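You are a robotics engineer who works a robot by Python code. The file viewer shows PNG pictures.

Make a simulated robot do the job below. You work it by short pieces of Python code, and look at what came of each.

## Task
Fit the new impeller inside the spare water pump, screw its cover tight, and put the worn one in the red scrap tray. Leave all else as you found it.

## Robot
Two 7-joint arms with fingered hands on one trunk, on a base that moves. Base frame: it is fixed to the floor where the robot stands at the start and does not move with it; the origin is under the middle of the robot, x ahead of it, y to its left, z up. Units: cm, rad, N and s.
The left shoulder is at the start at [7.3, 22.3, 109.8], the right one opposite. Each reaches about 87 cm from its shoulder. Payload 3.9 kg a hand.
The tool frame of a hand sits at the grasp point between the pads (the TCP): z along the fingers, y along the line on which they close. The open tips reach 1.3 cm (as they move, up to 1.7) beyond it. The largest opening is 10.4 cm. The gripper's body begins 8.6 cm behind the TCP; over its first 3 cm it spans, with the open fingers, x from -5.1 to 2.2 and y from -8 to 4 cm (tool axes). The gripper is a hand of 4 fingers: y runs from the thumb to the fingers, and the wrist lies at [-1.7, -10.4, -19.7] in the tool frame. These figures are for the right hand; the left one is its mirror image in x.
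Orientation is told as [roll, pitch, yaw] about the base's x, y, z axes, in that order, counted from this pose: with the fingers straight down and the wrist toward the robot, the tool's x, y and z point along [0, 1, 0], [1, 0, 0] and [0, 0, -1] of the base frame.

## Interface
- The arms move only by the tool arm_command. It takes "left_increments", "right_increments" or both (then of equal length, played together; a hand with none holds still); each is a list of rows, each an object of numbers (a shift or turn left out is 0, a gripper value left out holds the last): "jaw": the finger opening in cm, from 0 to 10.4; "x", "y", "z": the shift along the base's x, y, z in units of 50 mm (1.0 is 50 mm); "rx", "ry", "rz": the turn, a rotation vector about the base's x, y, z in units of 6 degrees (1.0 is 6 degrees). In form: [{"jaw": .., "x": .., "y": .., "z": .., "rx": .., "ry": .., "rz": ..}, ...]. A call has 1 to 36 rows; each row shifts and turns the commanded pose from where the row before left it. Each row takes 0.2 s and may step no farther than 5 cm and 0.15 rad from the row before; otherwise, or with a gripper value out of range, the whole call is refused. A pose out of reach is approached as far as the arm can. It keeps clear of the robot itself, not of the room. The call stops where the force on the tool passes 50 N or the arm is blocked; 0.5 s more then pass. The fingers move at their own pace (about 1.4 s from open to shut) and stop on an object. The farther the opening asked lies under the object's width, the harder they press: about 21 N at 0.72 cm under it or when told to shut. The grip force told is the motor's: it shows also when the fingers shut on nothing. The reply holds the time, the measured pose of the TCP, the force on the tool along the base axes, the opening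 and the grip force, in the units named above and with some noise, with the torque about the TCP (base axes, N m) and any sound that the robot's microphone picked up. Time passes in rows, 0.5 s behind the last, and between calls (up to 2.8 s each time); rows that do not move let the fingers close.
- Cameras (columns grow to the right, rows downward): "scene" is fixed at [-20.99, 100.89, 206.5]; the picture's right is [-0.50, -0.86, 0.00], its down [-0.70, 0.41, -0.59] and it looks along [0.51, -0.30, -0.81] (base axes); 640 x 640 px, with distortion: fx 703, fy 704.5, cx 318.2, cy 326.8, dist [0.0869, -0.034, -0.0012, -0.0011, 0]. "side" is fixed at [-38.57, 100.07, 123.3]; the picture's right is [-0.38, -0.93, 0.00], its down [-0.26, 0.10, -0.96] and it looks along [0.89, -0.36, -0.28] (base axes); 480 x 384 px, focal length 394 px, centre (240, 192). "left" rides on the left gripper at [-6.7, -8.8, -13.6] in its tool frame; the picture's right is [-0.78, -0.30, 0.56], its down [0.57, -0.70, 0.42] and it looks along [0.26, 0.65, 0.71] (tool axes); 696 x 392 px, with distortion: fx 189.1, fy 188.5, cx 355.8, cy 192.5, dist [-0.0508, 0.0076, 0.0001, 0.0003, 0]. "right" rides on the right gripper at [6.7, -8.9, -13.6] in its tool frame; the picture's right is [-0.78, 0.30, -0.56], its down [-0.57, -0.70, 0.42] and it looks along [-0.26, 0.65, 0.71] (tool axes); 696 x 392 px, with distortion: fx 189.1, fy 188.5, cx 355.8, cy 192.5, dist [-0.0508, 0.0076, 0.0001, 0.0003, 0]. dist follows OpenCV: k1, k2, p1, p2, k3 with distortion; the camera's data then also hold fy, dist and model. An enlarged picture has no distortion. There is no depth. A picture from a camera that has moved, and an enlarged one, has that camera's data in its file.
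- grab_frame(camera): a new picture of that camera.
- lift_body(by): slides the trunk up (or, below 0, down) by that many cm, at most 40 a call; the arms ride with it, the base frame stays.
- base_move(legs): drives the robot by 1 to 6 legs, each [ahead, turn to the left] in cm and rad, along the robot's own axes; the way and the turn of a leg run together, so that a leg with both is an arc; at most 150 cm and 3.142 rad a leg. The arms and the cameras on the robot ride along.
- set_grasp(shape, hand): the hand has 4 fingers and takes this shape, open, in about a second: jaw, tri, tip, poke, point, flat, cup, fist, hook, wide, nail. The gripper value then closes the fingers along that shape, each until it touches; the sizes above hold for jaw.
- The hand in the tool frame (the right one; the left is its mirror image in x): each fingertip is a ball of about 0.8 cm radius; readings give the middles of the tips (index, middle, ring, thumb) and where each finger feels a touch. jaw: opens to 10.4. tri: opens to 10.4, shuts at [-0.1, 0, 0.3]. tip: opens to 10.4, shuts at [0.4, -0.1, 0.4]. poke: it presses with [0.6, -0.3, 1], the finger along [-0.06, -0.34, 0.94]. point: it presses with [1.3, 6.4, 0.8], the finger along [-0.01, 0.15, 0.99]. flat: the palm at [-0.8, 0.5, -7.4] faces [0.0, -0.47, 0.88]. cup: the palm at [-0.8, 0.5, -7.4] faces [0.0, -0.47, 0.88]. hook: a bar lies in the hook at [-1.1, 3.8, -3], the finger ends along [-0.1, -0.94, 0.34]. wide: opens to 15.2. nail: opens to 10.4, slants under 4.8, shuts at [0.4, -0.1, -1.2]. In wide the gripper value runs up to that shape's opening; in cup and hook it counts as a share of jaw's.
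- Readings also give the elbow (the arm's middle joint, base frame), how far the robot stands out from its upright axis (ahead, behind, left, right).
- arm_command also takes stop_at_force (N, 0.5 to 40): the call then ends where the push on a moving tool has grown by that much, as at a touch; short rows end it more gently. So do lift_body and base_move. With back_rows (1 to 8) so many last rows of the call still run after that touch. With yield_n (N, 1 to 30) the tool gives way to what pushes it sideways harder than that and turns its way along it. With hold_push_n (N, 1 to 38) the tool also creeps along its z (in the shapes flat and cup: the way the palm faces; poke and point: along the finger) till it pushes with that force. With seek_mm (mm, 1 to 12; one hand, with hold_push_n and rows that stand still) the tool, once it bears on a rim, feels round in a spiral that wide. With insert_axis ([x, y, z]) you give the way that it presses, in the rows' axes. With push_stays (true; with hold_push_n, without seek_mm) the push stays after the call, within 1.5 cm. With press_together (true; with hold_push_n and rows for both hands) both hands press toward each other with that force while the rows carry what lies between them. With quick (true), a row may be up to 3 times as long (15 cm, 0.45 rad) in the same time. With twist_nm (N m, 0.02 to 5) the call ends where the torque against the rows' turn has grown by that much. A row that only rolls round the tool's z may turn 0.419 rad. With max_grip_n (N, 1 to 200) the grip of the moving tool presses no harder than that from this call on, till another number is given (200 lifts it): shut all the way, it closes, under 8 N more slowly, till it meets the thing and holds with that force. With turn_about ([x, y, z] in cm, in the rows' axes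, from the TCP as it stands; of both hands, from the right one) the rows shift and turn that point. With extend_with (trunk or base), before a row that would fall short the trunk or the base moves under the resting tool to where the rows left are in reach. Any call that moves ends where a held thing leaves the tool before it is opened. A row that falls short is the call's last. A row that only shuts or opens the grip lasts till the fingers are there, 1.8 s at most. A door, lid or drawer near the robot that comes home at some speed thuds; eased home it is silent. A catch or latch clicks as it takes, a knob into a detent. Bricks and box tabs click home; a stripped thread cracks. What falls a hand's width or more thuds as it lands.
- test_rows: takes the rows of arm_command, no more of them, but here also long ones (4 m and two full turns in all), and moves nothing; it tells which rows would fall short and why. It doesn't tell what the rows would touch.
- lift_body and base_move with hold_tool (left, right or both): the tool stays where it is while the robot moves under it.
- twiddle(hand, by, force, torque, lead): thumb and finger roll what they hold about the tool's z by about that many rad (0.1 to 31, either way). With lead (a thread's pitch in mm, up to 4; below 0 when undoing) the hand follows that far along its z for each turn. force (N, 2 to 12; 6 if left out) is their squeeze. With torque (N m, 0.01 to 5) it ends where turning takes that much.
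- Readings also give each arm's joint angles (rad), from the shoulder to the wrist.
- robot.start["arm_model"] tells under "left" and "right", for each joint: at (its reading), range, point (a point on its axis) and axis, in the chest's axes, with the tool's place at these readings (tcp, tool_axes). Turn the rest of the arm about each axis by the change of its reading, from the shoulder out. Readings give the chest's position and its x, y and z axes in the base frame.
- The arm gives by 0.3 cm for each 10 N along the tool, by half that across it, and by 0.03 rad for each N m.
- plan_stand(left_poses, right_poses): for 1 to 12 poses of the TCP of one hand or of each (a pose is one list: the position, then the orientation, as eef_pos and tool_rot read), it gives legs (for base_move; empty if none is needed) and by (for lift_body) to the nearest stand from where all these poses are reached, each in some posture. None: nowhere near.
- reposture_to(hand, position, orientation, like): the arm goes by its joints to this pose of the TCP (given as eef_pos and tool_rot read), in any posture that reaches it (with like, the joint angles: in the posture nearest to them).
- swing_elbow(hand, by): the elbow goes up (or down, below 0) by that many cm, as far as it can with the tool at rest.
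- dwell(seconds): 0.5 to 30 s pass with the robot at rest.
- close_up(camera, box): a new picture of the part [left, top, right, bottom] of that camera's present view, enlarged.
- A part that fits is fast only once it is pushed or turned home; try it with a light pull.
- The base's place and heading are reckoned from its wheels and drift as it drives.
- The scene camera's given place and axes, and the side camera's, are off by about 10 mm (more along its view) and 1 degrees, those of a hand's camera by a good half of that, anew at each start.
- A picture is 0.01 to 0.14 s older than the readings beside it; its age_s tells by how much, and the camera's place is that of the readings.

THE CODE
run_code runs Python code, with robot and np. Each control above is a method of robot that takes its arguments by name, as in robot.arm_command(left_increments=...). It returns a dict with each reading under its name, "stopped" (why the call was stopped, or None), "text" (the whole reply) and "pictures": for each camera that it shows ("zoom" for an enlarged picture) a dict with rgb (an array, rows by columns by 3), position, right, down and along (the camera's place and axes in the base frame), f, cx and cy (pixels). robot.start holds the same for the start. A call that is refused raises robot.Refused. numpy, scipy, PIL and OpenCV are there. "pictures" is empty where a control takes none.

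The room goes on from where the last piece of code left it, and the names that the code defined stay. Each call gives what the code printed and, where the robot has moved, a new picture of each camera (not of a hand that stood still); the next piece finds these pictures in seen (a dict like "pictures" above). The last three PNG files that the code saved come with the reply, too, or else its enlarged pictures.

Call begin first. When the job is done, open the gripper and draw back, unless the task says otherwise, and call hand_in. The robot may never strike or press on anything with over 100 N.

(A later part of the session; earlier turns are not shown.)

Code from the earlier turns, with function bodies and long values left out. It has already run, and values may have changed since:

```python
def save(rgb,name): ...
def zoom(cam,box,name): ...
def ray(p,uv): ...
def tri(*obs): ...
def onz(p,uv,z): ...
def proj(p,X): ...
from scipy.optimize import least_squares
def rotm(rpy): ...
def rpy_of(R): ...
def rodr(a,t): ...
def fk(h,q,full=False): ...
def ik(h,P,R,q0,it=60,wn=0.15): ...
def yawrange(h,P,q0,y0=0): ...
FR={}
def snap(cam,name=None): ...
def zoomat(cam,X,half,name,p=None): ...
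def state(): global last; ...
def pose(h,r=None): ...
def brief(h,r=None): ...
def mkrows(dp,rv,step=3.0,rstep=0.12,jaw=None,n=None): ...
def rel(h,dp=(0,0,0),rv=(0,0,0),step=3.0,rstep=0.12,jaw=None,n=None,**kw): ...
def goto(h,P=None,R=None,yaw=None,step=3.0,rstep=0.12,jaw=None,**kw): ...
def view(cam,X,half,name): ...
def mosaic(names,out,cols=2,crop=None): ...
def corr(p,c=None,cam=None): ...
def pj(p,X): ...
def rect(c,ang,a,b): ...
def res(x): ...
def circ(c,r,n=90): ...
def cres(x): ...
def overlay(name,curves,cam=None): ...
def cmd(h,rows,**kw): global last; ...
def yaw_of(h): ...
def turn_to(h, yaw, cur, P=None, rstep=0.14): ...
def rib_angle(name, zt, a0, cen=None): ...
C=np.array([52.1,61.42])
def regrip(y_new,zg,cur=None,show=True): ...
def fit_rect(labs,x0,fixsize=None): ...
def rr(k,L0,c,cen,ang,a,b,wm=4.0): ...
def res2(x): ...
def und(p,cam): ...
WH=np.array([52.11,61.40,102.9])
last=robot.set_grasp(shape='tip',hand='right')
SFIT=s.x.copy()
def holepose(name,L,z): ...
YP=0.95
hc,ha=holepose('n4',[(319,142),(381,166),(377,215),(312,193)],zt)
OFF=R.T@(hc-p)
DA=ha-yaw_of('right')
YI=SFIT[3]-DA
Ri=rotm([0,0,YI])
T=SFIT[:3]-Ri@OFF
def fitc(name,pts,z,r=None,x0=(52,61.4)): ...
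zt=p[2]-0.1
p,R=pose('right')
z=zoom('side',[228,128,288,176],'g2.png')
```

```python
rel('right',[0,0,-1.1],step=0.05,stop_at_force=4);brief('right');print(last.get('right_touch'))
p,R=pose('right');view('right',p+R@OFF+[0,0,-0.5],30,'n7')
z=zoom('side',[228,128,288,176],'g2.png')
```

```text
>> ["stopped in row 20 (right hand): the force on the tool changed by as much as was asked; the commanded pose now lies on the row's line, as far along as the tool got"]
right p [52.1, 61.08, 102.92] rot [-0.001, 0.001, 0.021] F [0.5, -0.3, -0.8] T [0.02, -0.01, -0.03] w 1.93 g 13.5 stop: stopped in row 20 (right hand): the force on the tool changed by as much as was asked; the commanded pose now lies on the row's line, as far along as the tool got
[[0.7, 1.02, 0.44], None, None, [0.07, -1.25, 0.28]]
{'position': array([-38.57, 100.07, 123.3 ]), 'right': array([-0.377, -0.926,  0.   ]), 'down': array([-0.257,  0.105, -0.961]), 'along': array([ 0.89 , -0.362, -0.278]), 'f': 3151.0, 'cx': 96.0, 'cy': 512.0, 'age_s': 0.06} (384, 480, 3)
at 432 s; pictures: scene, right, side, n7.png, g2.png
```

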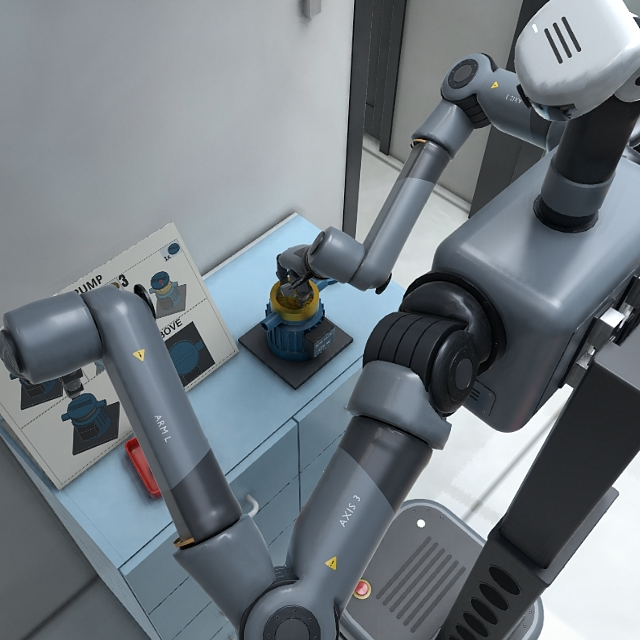

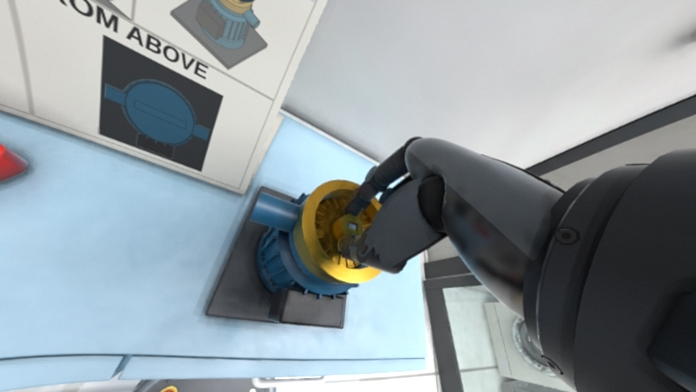

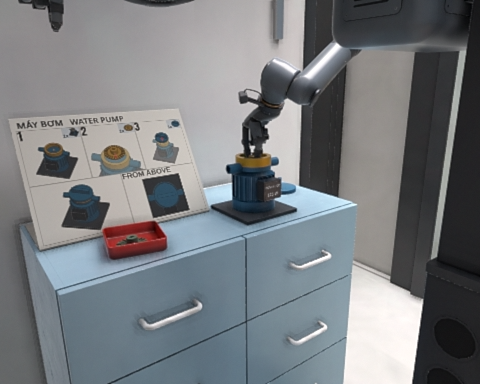

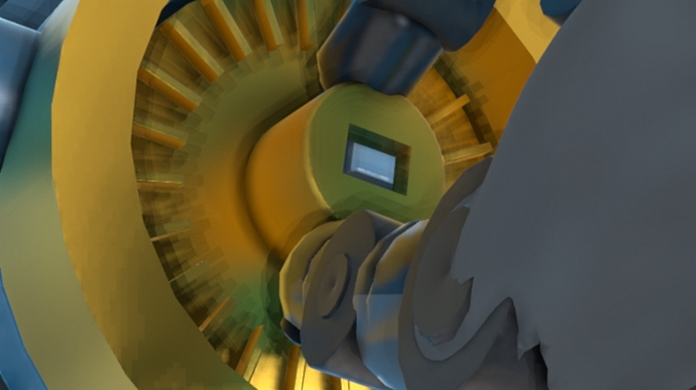

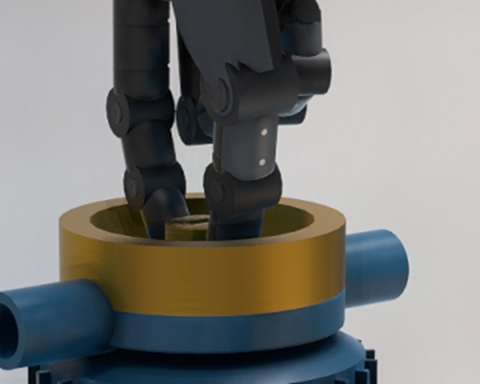

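```python
rel('right',[0,0,-0.4],step=0.04,stop_at_force=7);brief('right');print(last.get('right_touch'))
rel('right',jaw=2.8,n=1);state();brief('right');print(last.get('right_touch'))
for i in range(3):
    if pose('right')[0][2]>106.5:break
    rel('right',[0,0,107-pose('right')[0][2]],step=0.4);brief('right')
rel('right',jaw=9,n=1,max_grip_n=200)
goto('right',[55,67,108],yaw=1.5);state();view('right',WH,26,'v1')
goto('right',[*C,107],yaw=1.5);state();view('right',WH,26,'v3')
mosaic(['w1','v1','w3','v3'],'m.png')
z=zoom('scene',[270,265,320,315],'r1.png')
z=view('side',[51.7,61.5,109],40,'g1')
```

```text
>> ["stopped in row 10 (right hand): the force on the tool changed by as much as was asked; the commanded pose now lies on the row's line, as far along as the tool got"]
right p [52.1, 61.09, 102.88] rot [-0.001, 0.001, 0.021] F [0.1, -0.5, 1.8] T [0.01, -0.02, 0.03] w 1.94 g 13.0 stop: stopped in row 10 (right hand): the force on the tool changed by as much as was asked; the commanded pose now lies on the row's line, as far along as the tool got
[[0.65, 1.0, 0.4], None, None, [0.04, -1.28, 0.28]]
right p [52.2, 61.08, 102.93] rot [-0.001, 0.001, 0.021] F [-1.5, 1.0, 1.7] T [-0.02, 0.04, 0.0] w 2.81 g 0.0 stop: None
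[[1.23, 1.9, 1.22], None, None, [0.42, -2.72, 1.36]]
right p [52.21, 61.17, 106.85] rot [-0.001, 0.001, 0.021] F [0.7, -0.7, 0.2] T [-0.01, 0.01, -0.02] w 2.88 g 0.1 stop: None
{'position': array([-20.99, 100.89, 206.5 ]), 'right': array([-0.504, -0.864,  0.   ]), 'down': array([-0.695,  0.406, -0.593]), 'along': array([ 0.512, -0.299, -0.805]), 'f': 8999.2, 'cx': 616.3, 'cy': 789.7, 'age_s': 0.04} (640, 640, 3)
at 445 s; pictures: scene, right, side, m.png, r1.png, g1.png
```

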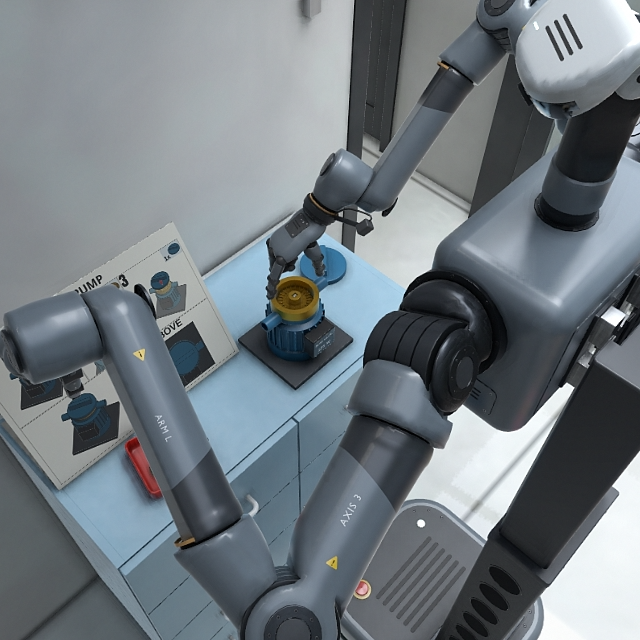

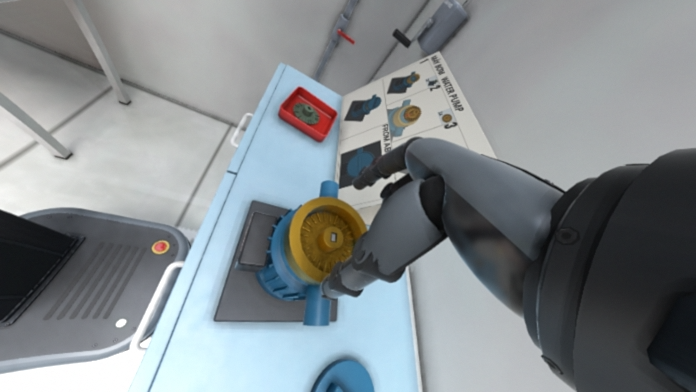

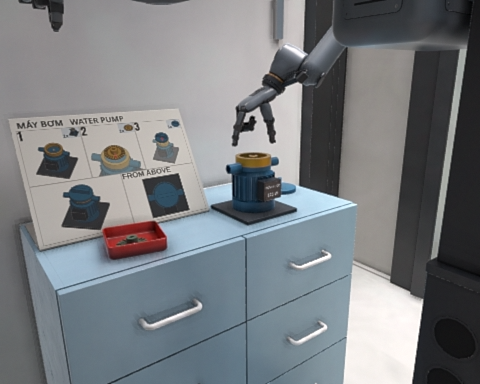

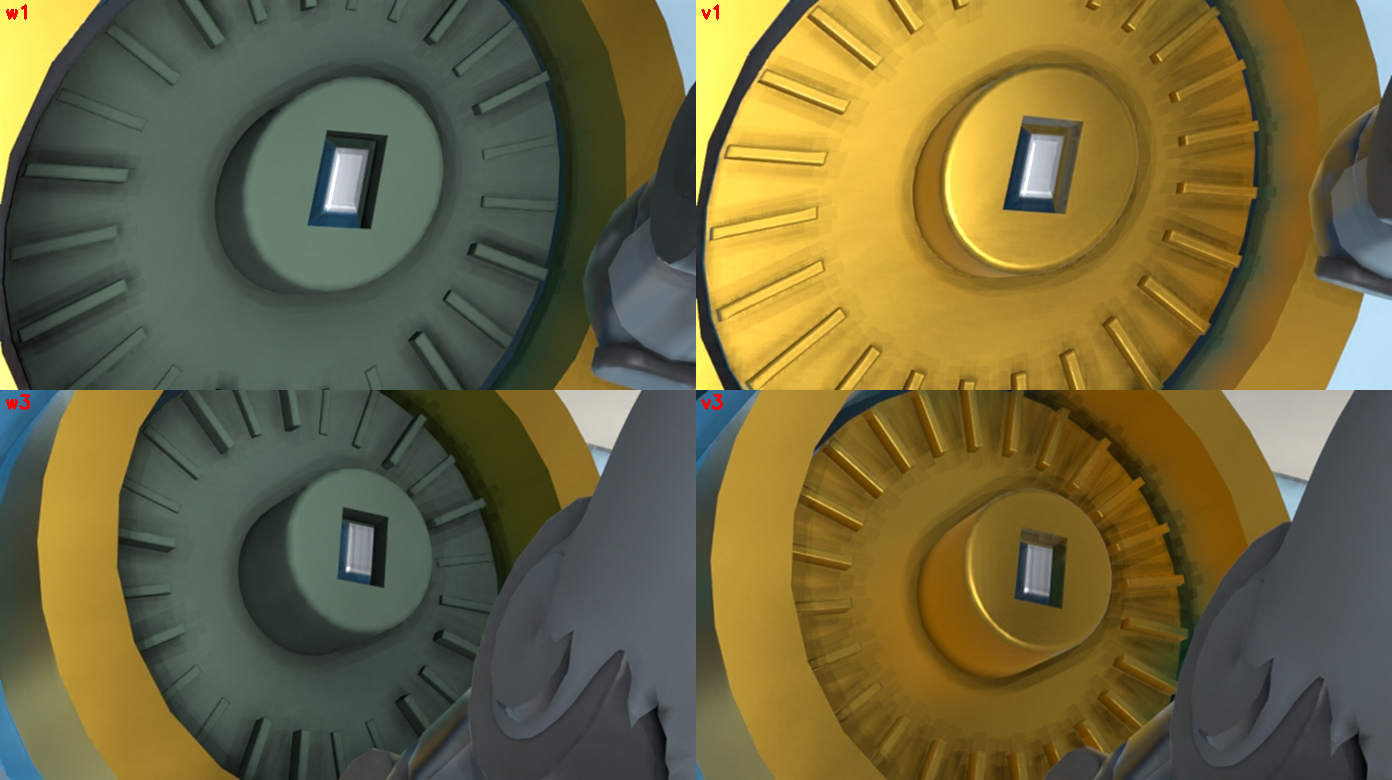

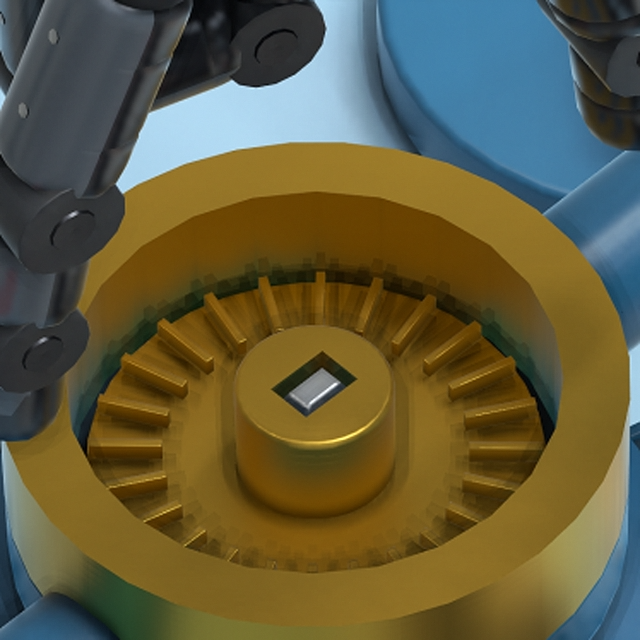

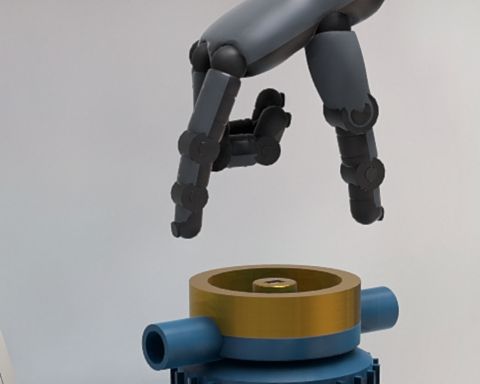

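```python
rel('right',[0,0,4]);goto('right',[66,47,108],yaw=1.05)
last=robot.set_grasp(shape='jaw',hand='right')
goto('right',[67.3,46.4,95],yaw=1.05,jaw=4.5,step=1.5);state();brief('right')
view('right',[67.3,46.4,90],55,'cv1')
CV=np.array([67.3,46.4])
save(FR[overlay('cv1',[circ([*CV,89.3],5.3),rect(np.array([*CV,91.1]),1.05+np.pi/2,8.0,1.4)])]['rgb'],'g0.png')
```

```text
right p [67.42, 46.4, 95.04] rot [-0.007, 0.003, 1.042] F [0.5, -0.7, -0.3] T [0.0, 0.05, -0.01] w 4.52 g 0.1 stop: None
at 452 s; pictures: scene, right, side, cv1.png, g0.png
```

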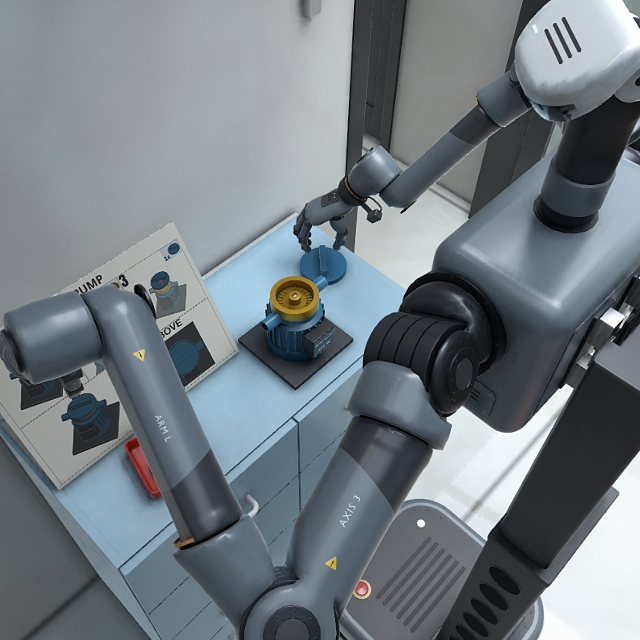

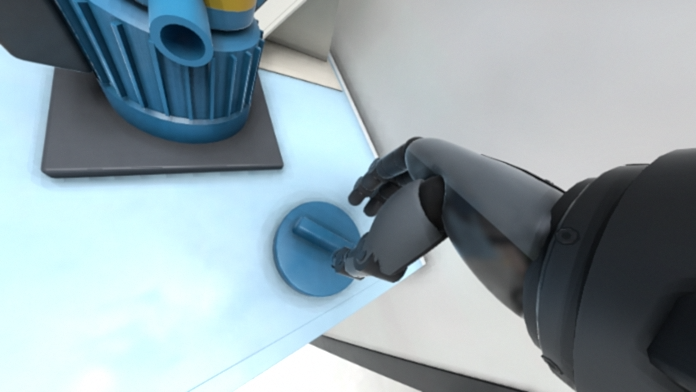

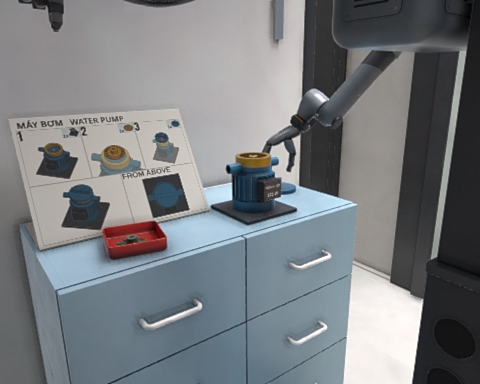

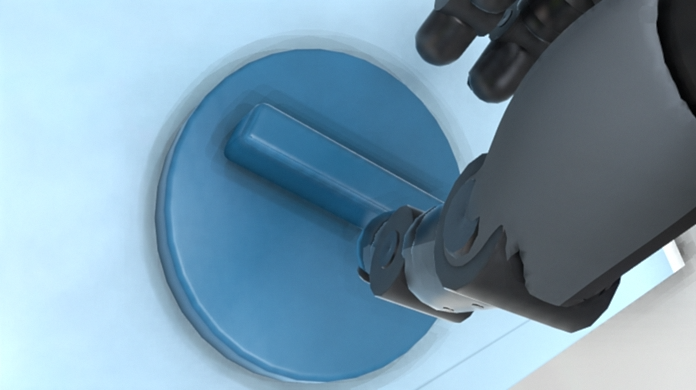

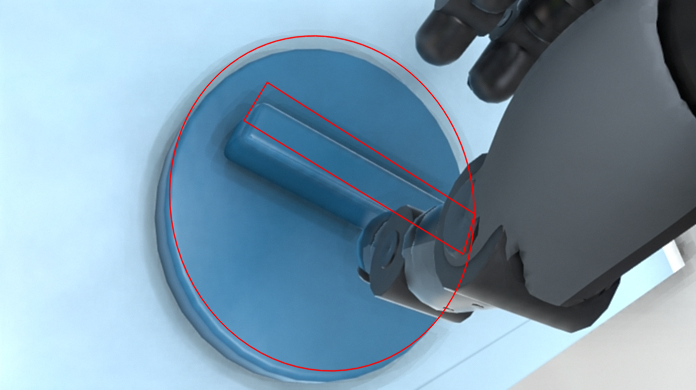

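```python
x=fitc('cv1',[(310,49),(260,58),(220,83),(185,127),(360,59),(410,92),(445,140),(462,175),(410,348),(435,320)],89.25,x0=(67,46))
e1=onz(corr(FR['cv1']),(264,102),91.0);e2=onz(corr(FR['cv1']),(440,202),91.0)
ra=np.arctan2(*(e1-e2)[[1,0]])-np.pi/2;print(ra)
CV=x[:2]
goto('right',[*CV,92.2],yaw=ra,step=1);state()
goto('right',[*CV,90.3],yaw=ra,step=0.1,stop_at_force=3);brief('right');print(last.get('right_touch'))
zc=pose('right')[0][2]
rel('right',[0,0,0.17]);view('right',[*CV,90],60,'cv2')
rel('right',jaw=0,n=1,max_grip_n=200);state();brief('right');print(last['right_fingertips'],last.get('right_touch'))
view('right',[*CV,90],60,'cv3');GP=pose('right')
rel('right',[0,0,3],step=0.5);state();brief('right')
view('right',[*CV,93],60,'cv4')
mosaic(['cv2','cv3','cv4'],'m.png')
```

```text
cv1 89.25 [67.068 46.013  5.143] 0.10797893771526201
1.0952569505982552
  >> ["stopped in row 19 (right hand): the force on the tool changed by as much as was asked; the commanded pose now lies on the row's line, as far along as the tool got"]
right p [67.13, 45.93, 90.6] rot [0.003, -0.002, 1.1] F [-0.9, 0.2, 0.7] T [0.02, 0.01, -0.01] w 4.47 g 0.1 stop: stopped in row 19 (right hand): the force on the tool changed by as much as was asked; the commanded pose now lies on the row's line, as far along as the tool got
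[None, None, None, [0.43, -3.44, 1.36]]
right p [66.99, 45.99, 90.66] rot [0.004, -0.001, 1.1] F [-0.7, 0.0, 0.7] T [0.03, -0.01, 0.03] w 0.77 g 21.0 stop: None
[[0.84, 1.08, 0.42], [-1.16, 1.16, 0.38], [-3.07, 1.13, -0.01], [-0.01, -1.27, 0.24]] [[0.9, 0.66, 0.41], [-1.08, 0.61, 0.39], [-3.06, 0.59, -0.04], [0.04, -0.78, 0.3]]
right p [67.19, 46.05, 93.71] rot [0.004, -0.001, 1.1] F [-0.1, -0.6, -3.1] T [-0.01, -0.02, -0.06] w 0.76 g 21.0 stop: None
at 463 s; pictures: scene, right, side, cv3.png, cv4.png, m.png
```

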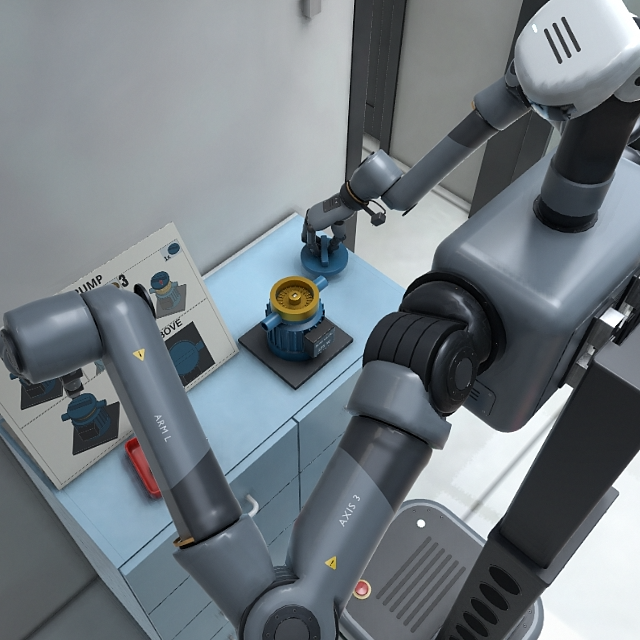

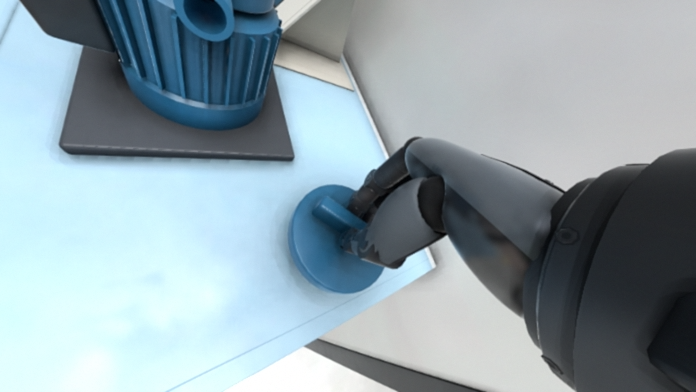

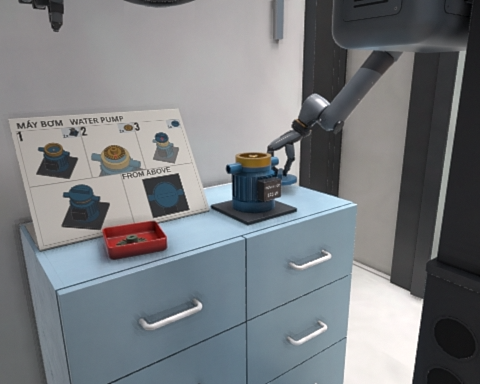

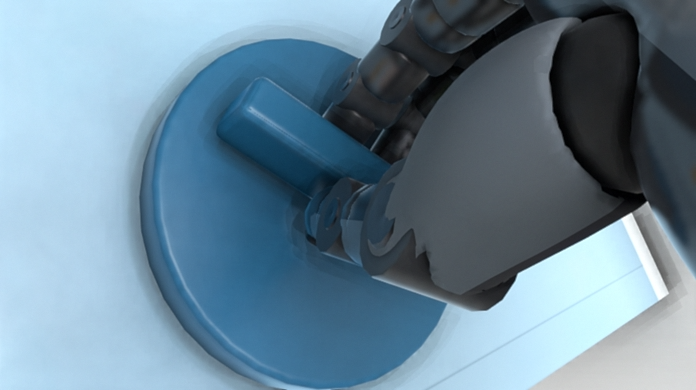

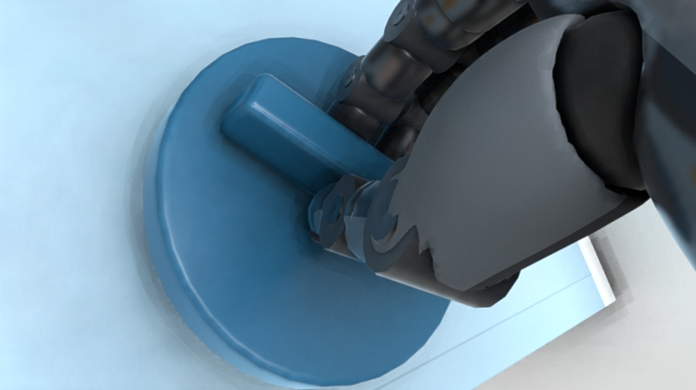

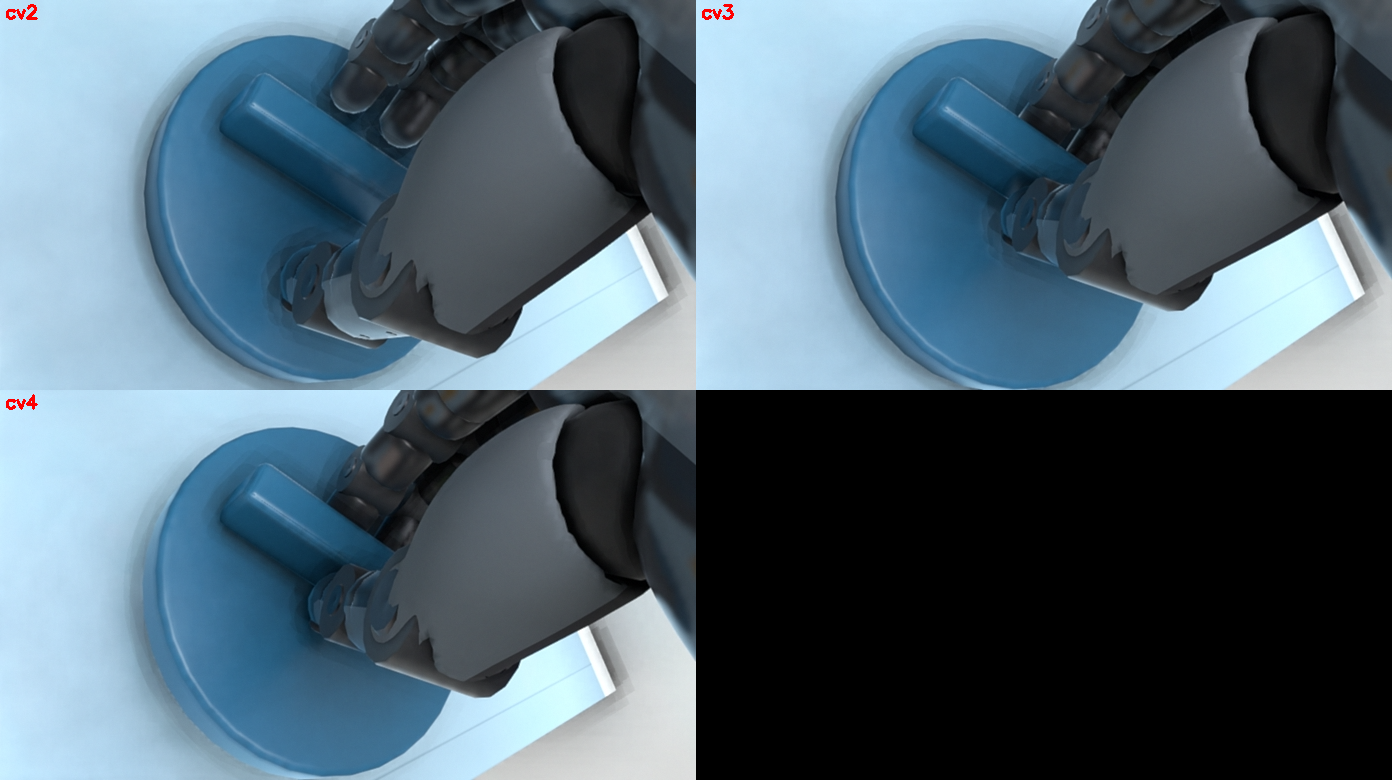

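```python
goto('right',[67.1,46,110],step=1.5);brief('right')
turn_to('right',2.5,yaw_of('right'),[58,55,110],rstep=0.1);brief('right')
turn_to('right',3.85,yaw_of('right'),[*C,109],rstep=0.1);state();brief('right')
goto('right',[*C,106.6],yaw=3.85,step=0.5);state();brief('right')
z=view('side',[51.7,61.5,107],35,'g1')
z=zoom('scene',[230,250,390,400],'r1.png')
view('right',[*C,104.5],62,'cv5');
```

```text
right p [66.97, 45.95, 109.89] rot [0.0, 0.0, 1.093] F [0.6, 0.6, -3.1] T [0.0, -0.01, 0.04] w 0.8 g 21.2 stop: None
right p [58.02, 55.03, 110.21] rot [-0.003, 0.001, 2.5] F [0.3, -0.1, -4.0] T [-0.02, 0.0, 0.02] w 0.8 g 20.9 stop: None
right p [52.2, 61.43, 108.97] rot [0.003, 0.001, -2.436] F [-0.4, -1.2, -2.7] T [-0.01, -0.01, 0.03] w 0.8 g 21.3 stop: None
right p [52.11, 61.43, 106.55] rot [-0.004, 0.0, -2.429] F [1.0, 0.5, -4.2] T [0.0, -0.02, -0.01] w 0.73 g 20.5 stop: None
{'position': array([-20.99, 100.89, 206.5 ]), 'right': array([-0.504, -0.864,  0.   ]), 'down': array([-0.695,  0.406, -0.593]), 'along': array([ 0.512, -0.299, -0.805]), 'f': 2814.8, 'cx': 352.5, 'cy': 326.9, 'age_s': 0.061} (640, 640, 3)
at 475 s; pictures: scene, right, side, g1.png, r1.png, cv5.png
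```

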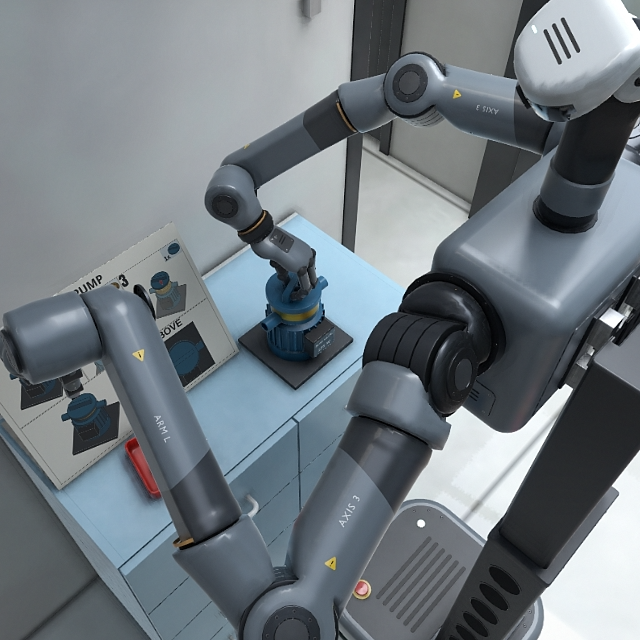

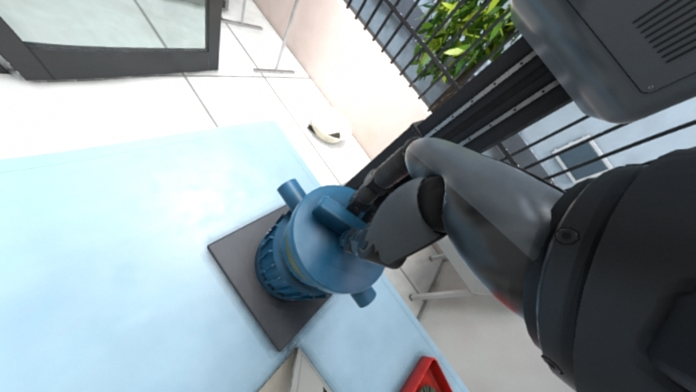

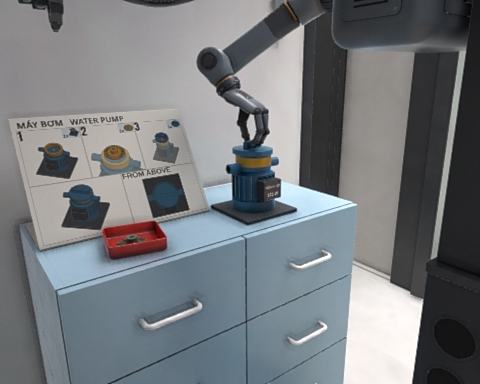

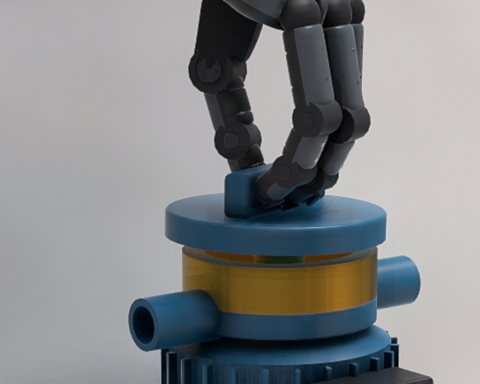

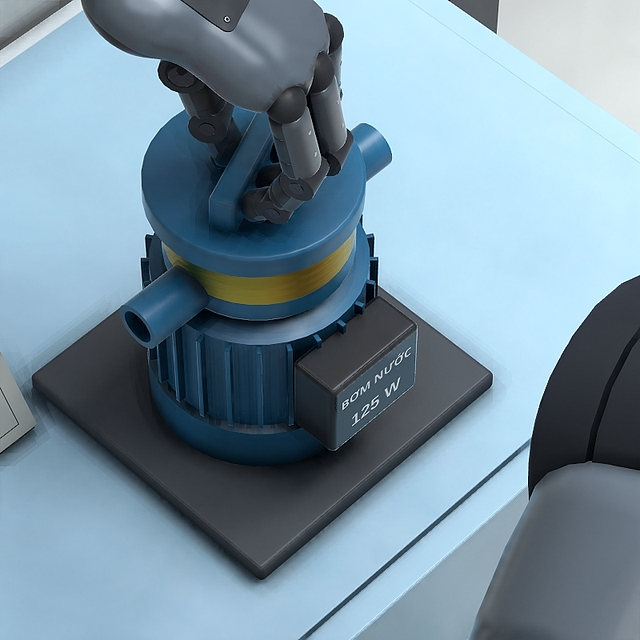

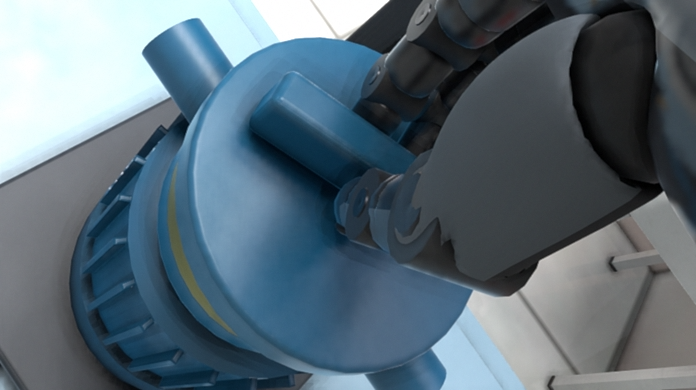

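```python
rel('right',[-0.08,-0.15,0]);state();brief('right')
rel('right',[0,0,-1.3],step=0.05,stop_at_force=5);brief('right')
state();brief('right')
z=view('side',[51.7,61.5,107],35,'g1')
z=zoom('scene',[230,250,390,400],'r1.png')
```

```text
right p [51.94, 61.24, 106.59] rot [-0.004, 0.0, -2.429] F [-0.6, -0.3, -1.7] T [0.04, 0.01, 0.01] w 0.73 g 21.3 stop: None
  >> ["stopped in row 22 (right hand): the force on the tool changed by as much as was asked; the commanded pose now lies on the row's line, as far along as the tool got"]
right p [51.96, 61.25, 105.68] rot [-0.004, -0.002, -2.429] F [-0.2, 0.0, -1.5] T [-0.03, 0.03, -0.01] w 0.73 g 21.0 stop: stopped in row 22 (right hand): the force on the tool changed by as much as was asked; the commanded pose now lies on the row's line, as far along as the tool got
right p [51.95, 61.26, 105.68] rot [-0.004, -0.002, -2.429] F [2.1, -1.0, -2.3] T [-0.02, 0.01, 0.04] w 0.73 g 21.2 stop: None
{'position': array([-20.99, 100.89, 206.5 ]), 'right': array([-0.504, -0.864,  0.   ]), 'down': array([-0.695,  0.406, -0.593]), 'along': array([ 0.512, -0.299, -0.805]), 'f': 2814.8, 'cx': 352.5, 'cy': 326.9, 'age_s': 0.052} (640, 640, 3)
at 481 s; pictures: scene, right, side, g1.png, r1.png
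```

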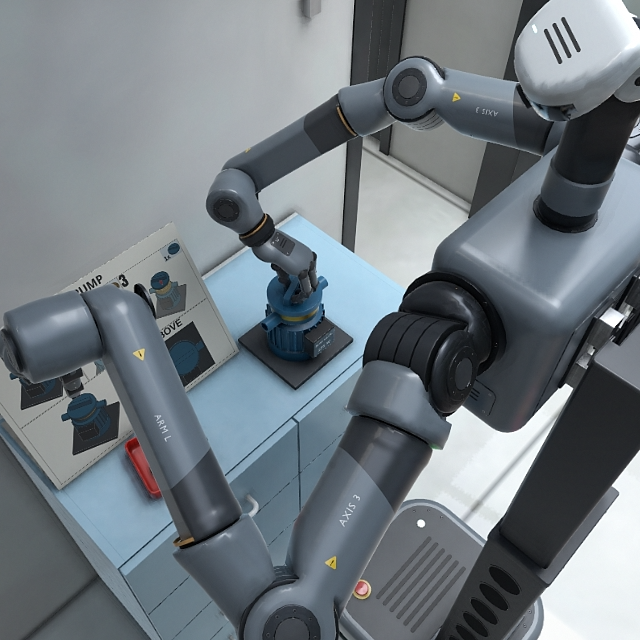

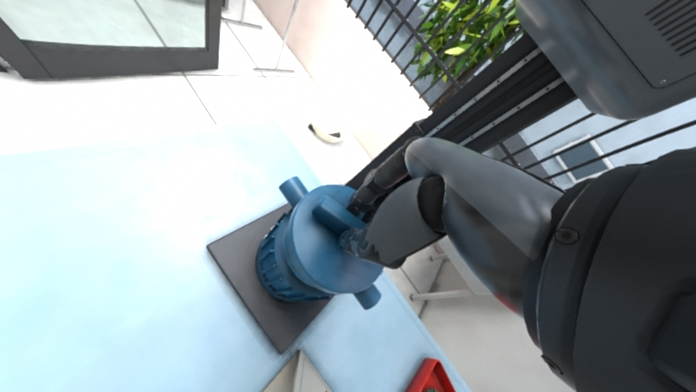

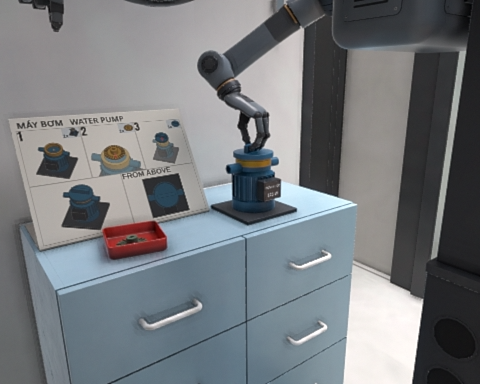

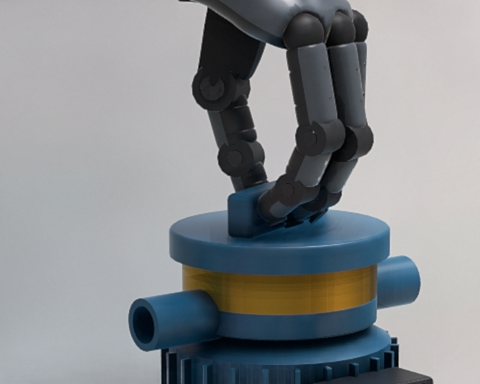

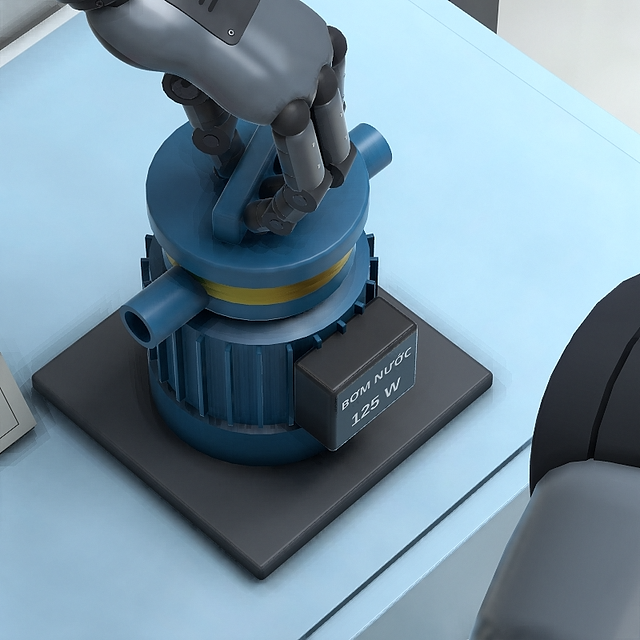

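```python
p,R=pose('right');CO=R.T@np.array([52.08-p[0],61.42-p[1],0]);print(CO)
rel('right',[0,0,-0.15]);state();brief('right')
def screw(n,da=0.4,tw=0.35,want=2.0):
    for i in range(n):
        p,R=pose('right');o=R@CO;o[2]=0
        F=np.array(last['right_ft_force'])
        dz=-0.2*da/(2*np.pi)+np.clip(0.012*(F[2]-want),-0.04,0.04)
        rel('right',[0.01*F[0],0.01*F[1],dz],rv=[0,0,-da],rstep=0.07,twist_nm=tw,turn_about=[float(v) for v in o]);brief('right')
        if last['stopped']:return True
    return False
screw(8)
print(last['right_fingertips'])
z=view('side',[51.7,61.5,107],35,'g1')
```

```text
[-0.036 -0.203 -0.   ]
right p [51.95, 61.26, 105.67] rot [-0.004, -0.002, -2.429] F [2.0, -2.2, 0.0] T [0.01, 0.04, 0.04] w 0.73 g 20.4 stop: None
right p [51.91, 61.31, 105.68] rot [-0.006, -0.001, -2.834] F [2.3, -1.4, 3.1] T [0.0, 0.03, 0.07] w 0.73 g 21.6 stop: None
right p [51.87, 61.36, 105.68] rot [-0.002, 0.001, 3.06] F [2.3, -2.5, 1.3] T [0.03, -0.01, 0.1] w 0.75 g 20.7 stop: None
right p [51.71, 61.49, 105.69] rot [-0.004, 0.003, 2.655] F [1.4, -1.7, 0.9] T [0.03, 0.02, 0.05] w 0.72 g 21.0 stop: None
right p [51.85, 61.45, 105.67] rot [-0.003, 0.004, 2.255] F [2.0, -1.6, 0.4] T [0.02, 0.0, 0.09] w 0.74 g 20.6 stop: None
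right p [51.94, 61.6, 105.78] rot [-0.004, -0.002, 1.856] F [2.8, -1.3, 1.4] T [-0.02, -0.05, 0.1] w 0.71 g 21.0 stop: None
right p [52.0, 61.53, 105.71] rot [-0.006, -0.006, 1.455] F [2.3, -3.1, 3.1] T [0.02, -0.02, 0.1] w 0.71 g 20.8 stop: None
right p [52.1, 61.55, 105.5] rot [-0.003, -0.004, 1.056] F [0.7, -2.1, 3.6] T [-0.02, -0.02, 0.09] w 0.71 g 20.8 stop: None
right p [52.22, 61.45, 105.48] rot [-0.003, -0.002, 0.656] F [0.5, -0.4, 1.0] T [0.02, 0.06, 0.07] w 0.7 g 21.2 stop: None
[[0.82, 1.03, 0.37], [-1.13, 1.05, 0.42], [-3.05, 1.13, -0.11], [0.0, -1.44, 0.37]]
at 494 s; pictures: scene, right, side, g1.png
```

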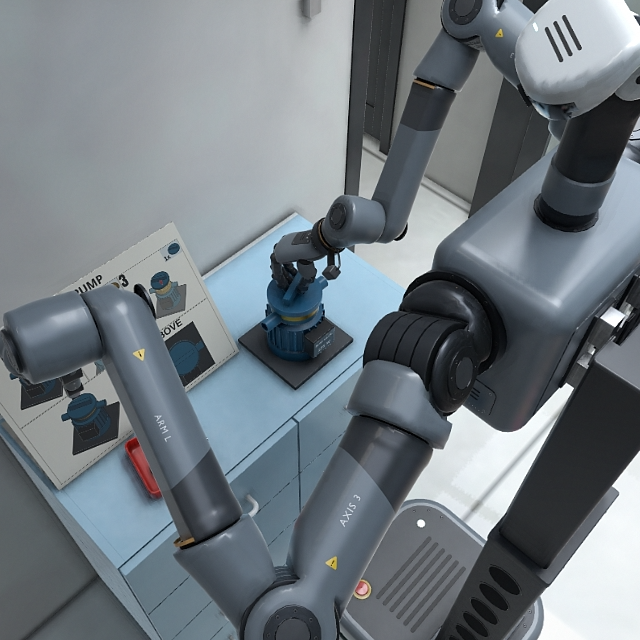

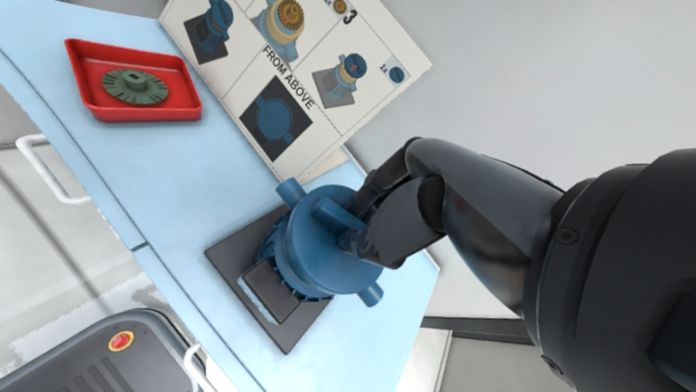

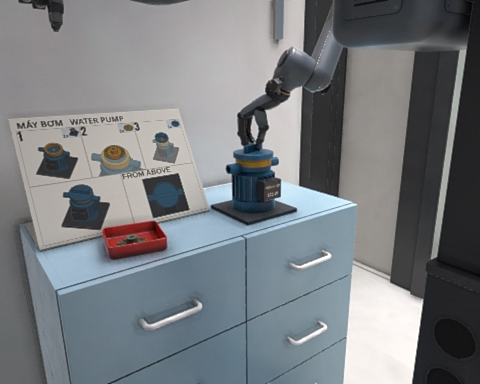

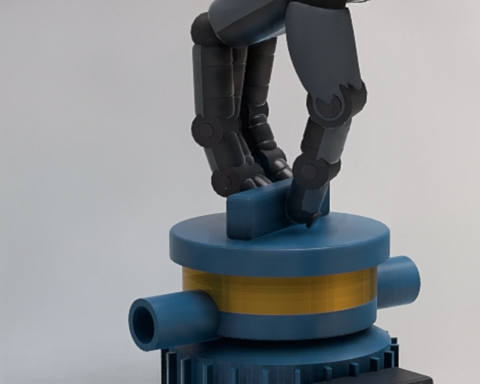

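```python
C=np.array([52.08,61.42])
def release_up():
    rel('right',jaw=4.5,n=1)
    for i in range(3):
        z=pose('right')[0][2]
        if z>108.2:break
        rel('right',[0,0,108.7-z])
def regrip_cw(zg,y_new=None):
    global CO
    y=yaw_of('right');y_new=y+np.pi+0.02 if y_new is None else y_new
    release_up()
    turn_to('right',y_new,yaw_of('right'),[*C,108.7])
    view('right',[*C,104.5],55,'g0')
    save(FR[overlay('g0',[circ([*C,zg-1.5],5.3),rect(np.array([*C,zg+0.3]),y_new+np.pi/2,8.0,1.4)])]['rgb'],'g0.png')
    Rn=rotm([0,0,y_new]);T=np.array([*C,0])-Rn@np.array([0,-0.15,0])
    goto('right',[*T[:2],106.6],yaw=y_new)
    goto('right',[*T[:2],zg],yaw=y_new,step=0.3,stop_at_force=4)
    if last['stopped']: rel('right',[0,0,0.12])
    rel('right',jaw=0,n=1);state();brief('right');print(last['right_fingertips'])
    CO=np.array([0,-0.15,0])
for zg in (105.62,105.52):
    regrip_cw(zg)
    if screw(6,da=np.pi/6,want=1.0):break
z=view('side',[51.7,61.5,107],35,'g1')
```

```text
right p [51.93, 61.42, 105.57] rot [0.001, -0.007, -2.472] F [-0.5, -0.5, 0.3] T [-0.02, 0.0, 0.08] w 0.62 g 20.6 stop: None
[[0.78, 1.23, 0.38], [-1.14, 1.26, 0.34], [-2.99, 1.23, 0.0], [-0.05, -1.28, 0.33]]
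right p [51.94, 61.44, 105.56] rot [0.003, -0.005, -2.995] F [1.2, -0.4, -1.2] T [0.04, 0.04, 0.08] w 0.62 g 20.6 stop: None
right p [52.03, 61.38, 105.65] rot [0.006, -0.003, 2.769] F [2.6, -1.7, 2.1] T [0.01, -0.04, 0.09] w 0.62 g 20.8 stop: None
right p [52.08, 61.4, 105.64] rot [-0.002, -0.004, 2.242] F [0.1, -1.1, 0.5] T [-0.03, 0.0, 0.08] w 0.61 g 21.2 stop: None
right p [52.17, 61.54, 105.66] rot [0.005, 0.002, 1.716] F [-0.5, -3.7, 0.6] T [0.0, 0.0, 0.06] w 0.61 g 20.7 stop: None
right p [52.21, 61.51, 105.64] rot [0.006, -0.002, 1.201] F [-0.6, -2.9, -0.2] T [0.01, 0.02, 0.07] w 0.62 g 21.0 stop: None
right p [52.09, 61.43, 105.44] rot [0.002, 0.0, 0.676] F [-1.9, -2.2, -0.5] T [-0.06, -0.02, 0.06] w 0.6 g 20.9 stop: None
right p [52.01, 61.52, 105.5] rot [-0.004, -0.006, -2.444] F [1.2, 0.0, 0.9] T [0.09, 0.01, 0.03] w 0.76 g 20.5 stop: None
[[0.75, 1.26, 0.41], [-1.06, 1.16, 0.4], [-3.02, 1.24, -0.01], [0.07, -1.29, 0.35]]
right p [52.02, 61.55, 105.48] rot [0.0, -0.006, -2.972] F [2.5, 0.4, 0.8] T [0.04, 0.01, 0.06] w 0.8 g 20.8 stop: None
right p [52.06, 61.57, 105.48] rot [-0.003, -0.001, 2.786] F [2.0, -1.5, 0.4] T [0.01, 0.02, 0.09] w 0.74 g 20.4 stop: None
right p [51.98, 61.54, 105.54] rot [-0.001, 0.001, 2.262] F [2.8, -3.9, 0.2] T [-0.03, -0.03, 0.08] w 0.73 g 20.8 stop: None
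right p [51.99, 61.55, 105.56] rot [0.006, 0.0, 1.738] F [0.5, -2.0, 0.6] T [-0.06, 0.0, 0.1] w 0.6 g 21.3 stop: None
right p [52.14, 61.44, 105.61] rot [0.004, 0.002, 1.221] F [2.6, -4.1, -0.3] T [-0.03, 0.04, 0.07] w 0.58 g 20.8 stop: None
right p [52.31, 61.28, 105.42] rot [-0.002, -0.004, 0.691] F [0.3, -2.3, -0.3] T [0.0, 0.05, 0.09] w 0.6 g 21.1 stop: None
at 541 s; pictures: scene, side, g0.png, g1.png
```

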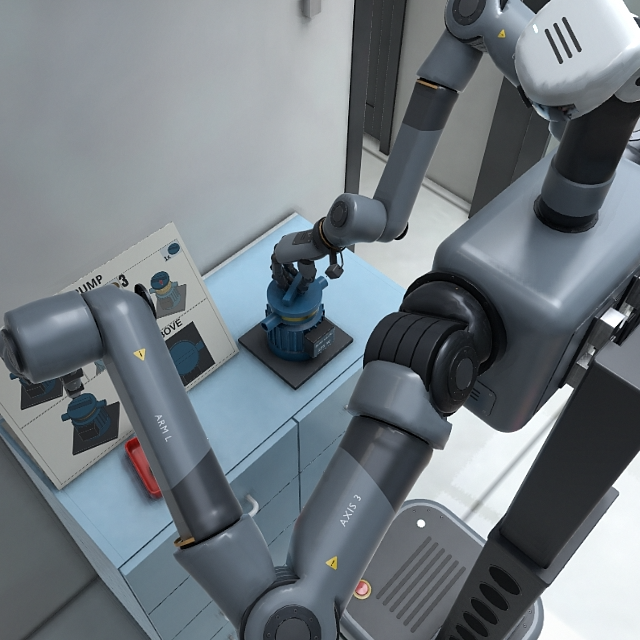

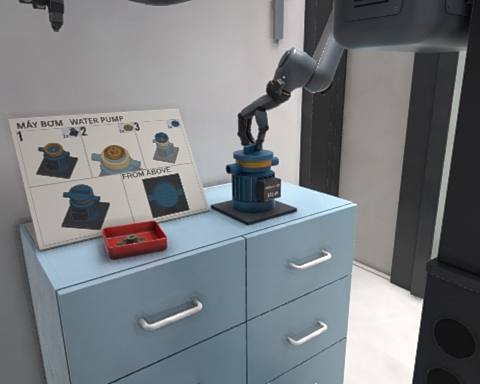

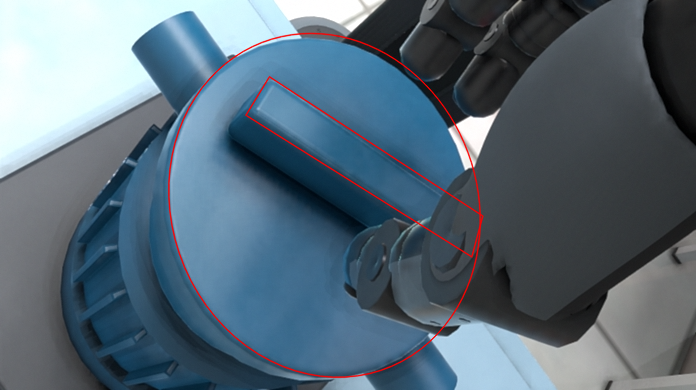

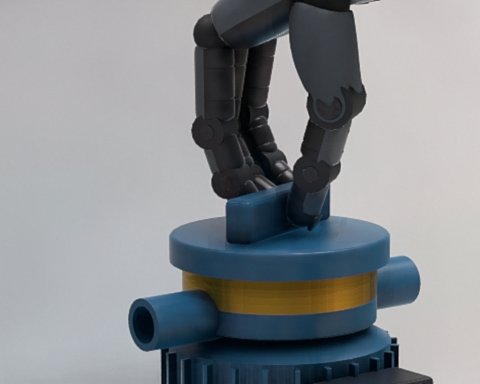

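```python
for zg in (105.42,105.32):
    regrip_cw(zg)
    if screw(6,da=np.pi/6,want=1.0):break
z=view('side',[51.7,61.5,107],35,'g1')
```

```text
right p [51.97, 61.23, 105.44] rot [0.001, 0.004, -2.425] F [-0.9, -1.1, 1.0] T [0.04, -0.02, 0.06] w 0.7 g 21.2 stop: None
[[0.76, 1.2, 0.31], [-1.06, 1.14, 0.43], [-2.97, 0.95, 0.09], [-0.05, -1.35, 0.28]]
right p [51.96, 61.26, 105.43] rot [0.002, 0.0, -2.948] F [-0.7, -0.9, -0.1] T [-0.03, 0.01, 0.04] w 0.66 g 21.1 stop: None
right p [52.03, 61.43, 105.29] rot [0.002, 0.002, 2.81] F [2.2, -1.4, 1.5] T [-0.05, -0.04, 0.08] w 0.62 g 21.3 stop: None
right p [52.08, 61.48, 105.28] rot [0.005, 0.006, 2.282] F [1.1, -2.9, 1.4] T [-0.01, -0.01, 0.1] w 0.61 g 20.4 stop: None
right p [52.1, 61.44, 105.23] rot [0.005, 0.003, 1.765] F [-1.1, -3.5, -0.1] T [0.0, 0.01, 0.06] w 0.6 g 21.4 stop: None
right p [52.15, 61.43, 105.22] rot [0.005, 0.002, 1.234] F [0.1, -3.9, -0.4] T [0.0, -0.02, 0.08] w 0.57 g 20.9 stop: None
right p [52.1, 61.48, 105.37] rot [0.004, 0.001, 0.714] F [-1.4, -4.2, 1.1] T [-0.04, 0.02, 0.09] w 0.61 g 20.4 stop: None
right p [51.78, 61.38, 105.25] rot [0.005, -0.003, -2.411] F [-0.3, -1.1, 2.6] T [0.01, 0.02, -0.04] w 0.6 g 3.4 stop: None
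[[0.76, 1.21, 0.46], [-1.18, 1.11, 0.5], [-2.98, 1.1, 0.07], [-0.02, -1.6, 0.43]]
right p [51.86, 61.54, 105.33] rot [0.009, -0.003, -2.931] F [-1.1, 0.6, 0.9] T [0.02, -0.01, 0.1] w 0.36 g 21.5 stop: None
right p [51.84, 61.62, 105.28] rot [0.007, 0.003, 2.832] F [3.0, 1.4, 0.6] T [0.0, 0.02, 0.11] w 0.3 g 21.5 stop: None
right p [51.87, 61.61, 105.25] rot [0.009, 0.002, 2.299] F [4.5, 0.4, 0.8] T [-0.05, 0.01, 0.1] w 0.29 g 20.9 stop: None
right p [52.12, 61.58, 105.17] rot [0.007, -0.004, 1.782] F [3.7, 0.0, 1.0] T [-0.04, -0.04, 0.09] w 0.27 g 21.3 stop: None
right p [52.22, 61.55, 105.19] rot [0.01, 0.0, 1.257] F [2.7, -2.7, 0.5] T [0.02, -0.04, 0.08] w 0.34 g 21.5 stop: None
right p [52.3, 61.28, 105.2] rot [0.008, -0.002, 0.734] F [3.5, -2.5, -0.1] T [-0.01, -0.07, 0.07] w 0.34 g 21.1 stop: None
at 587 s; pictures: scene, right, side, g0.png, g1.png
```

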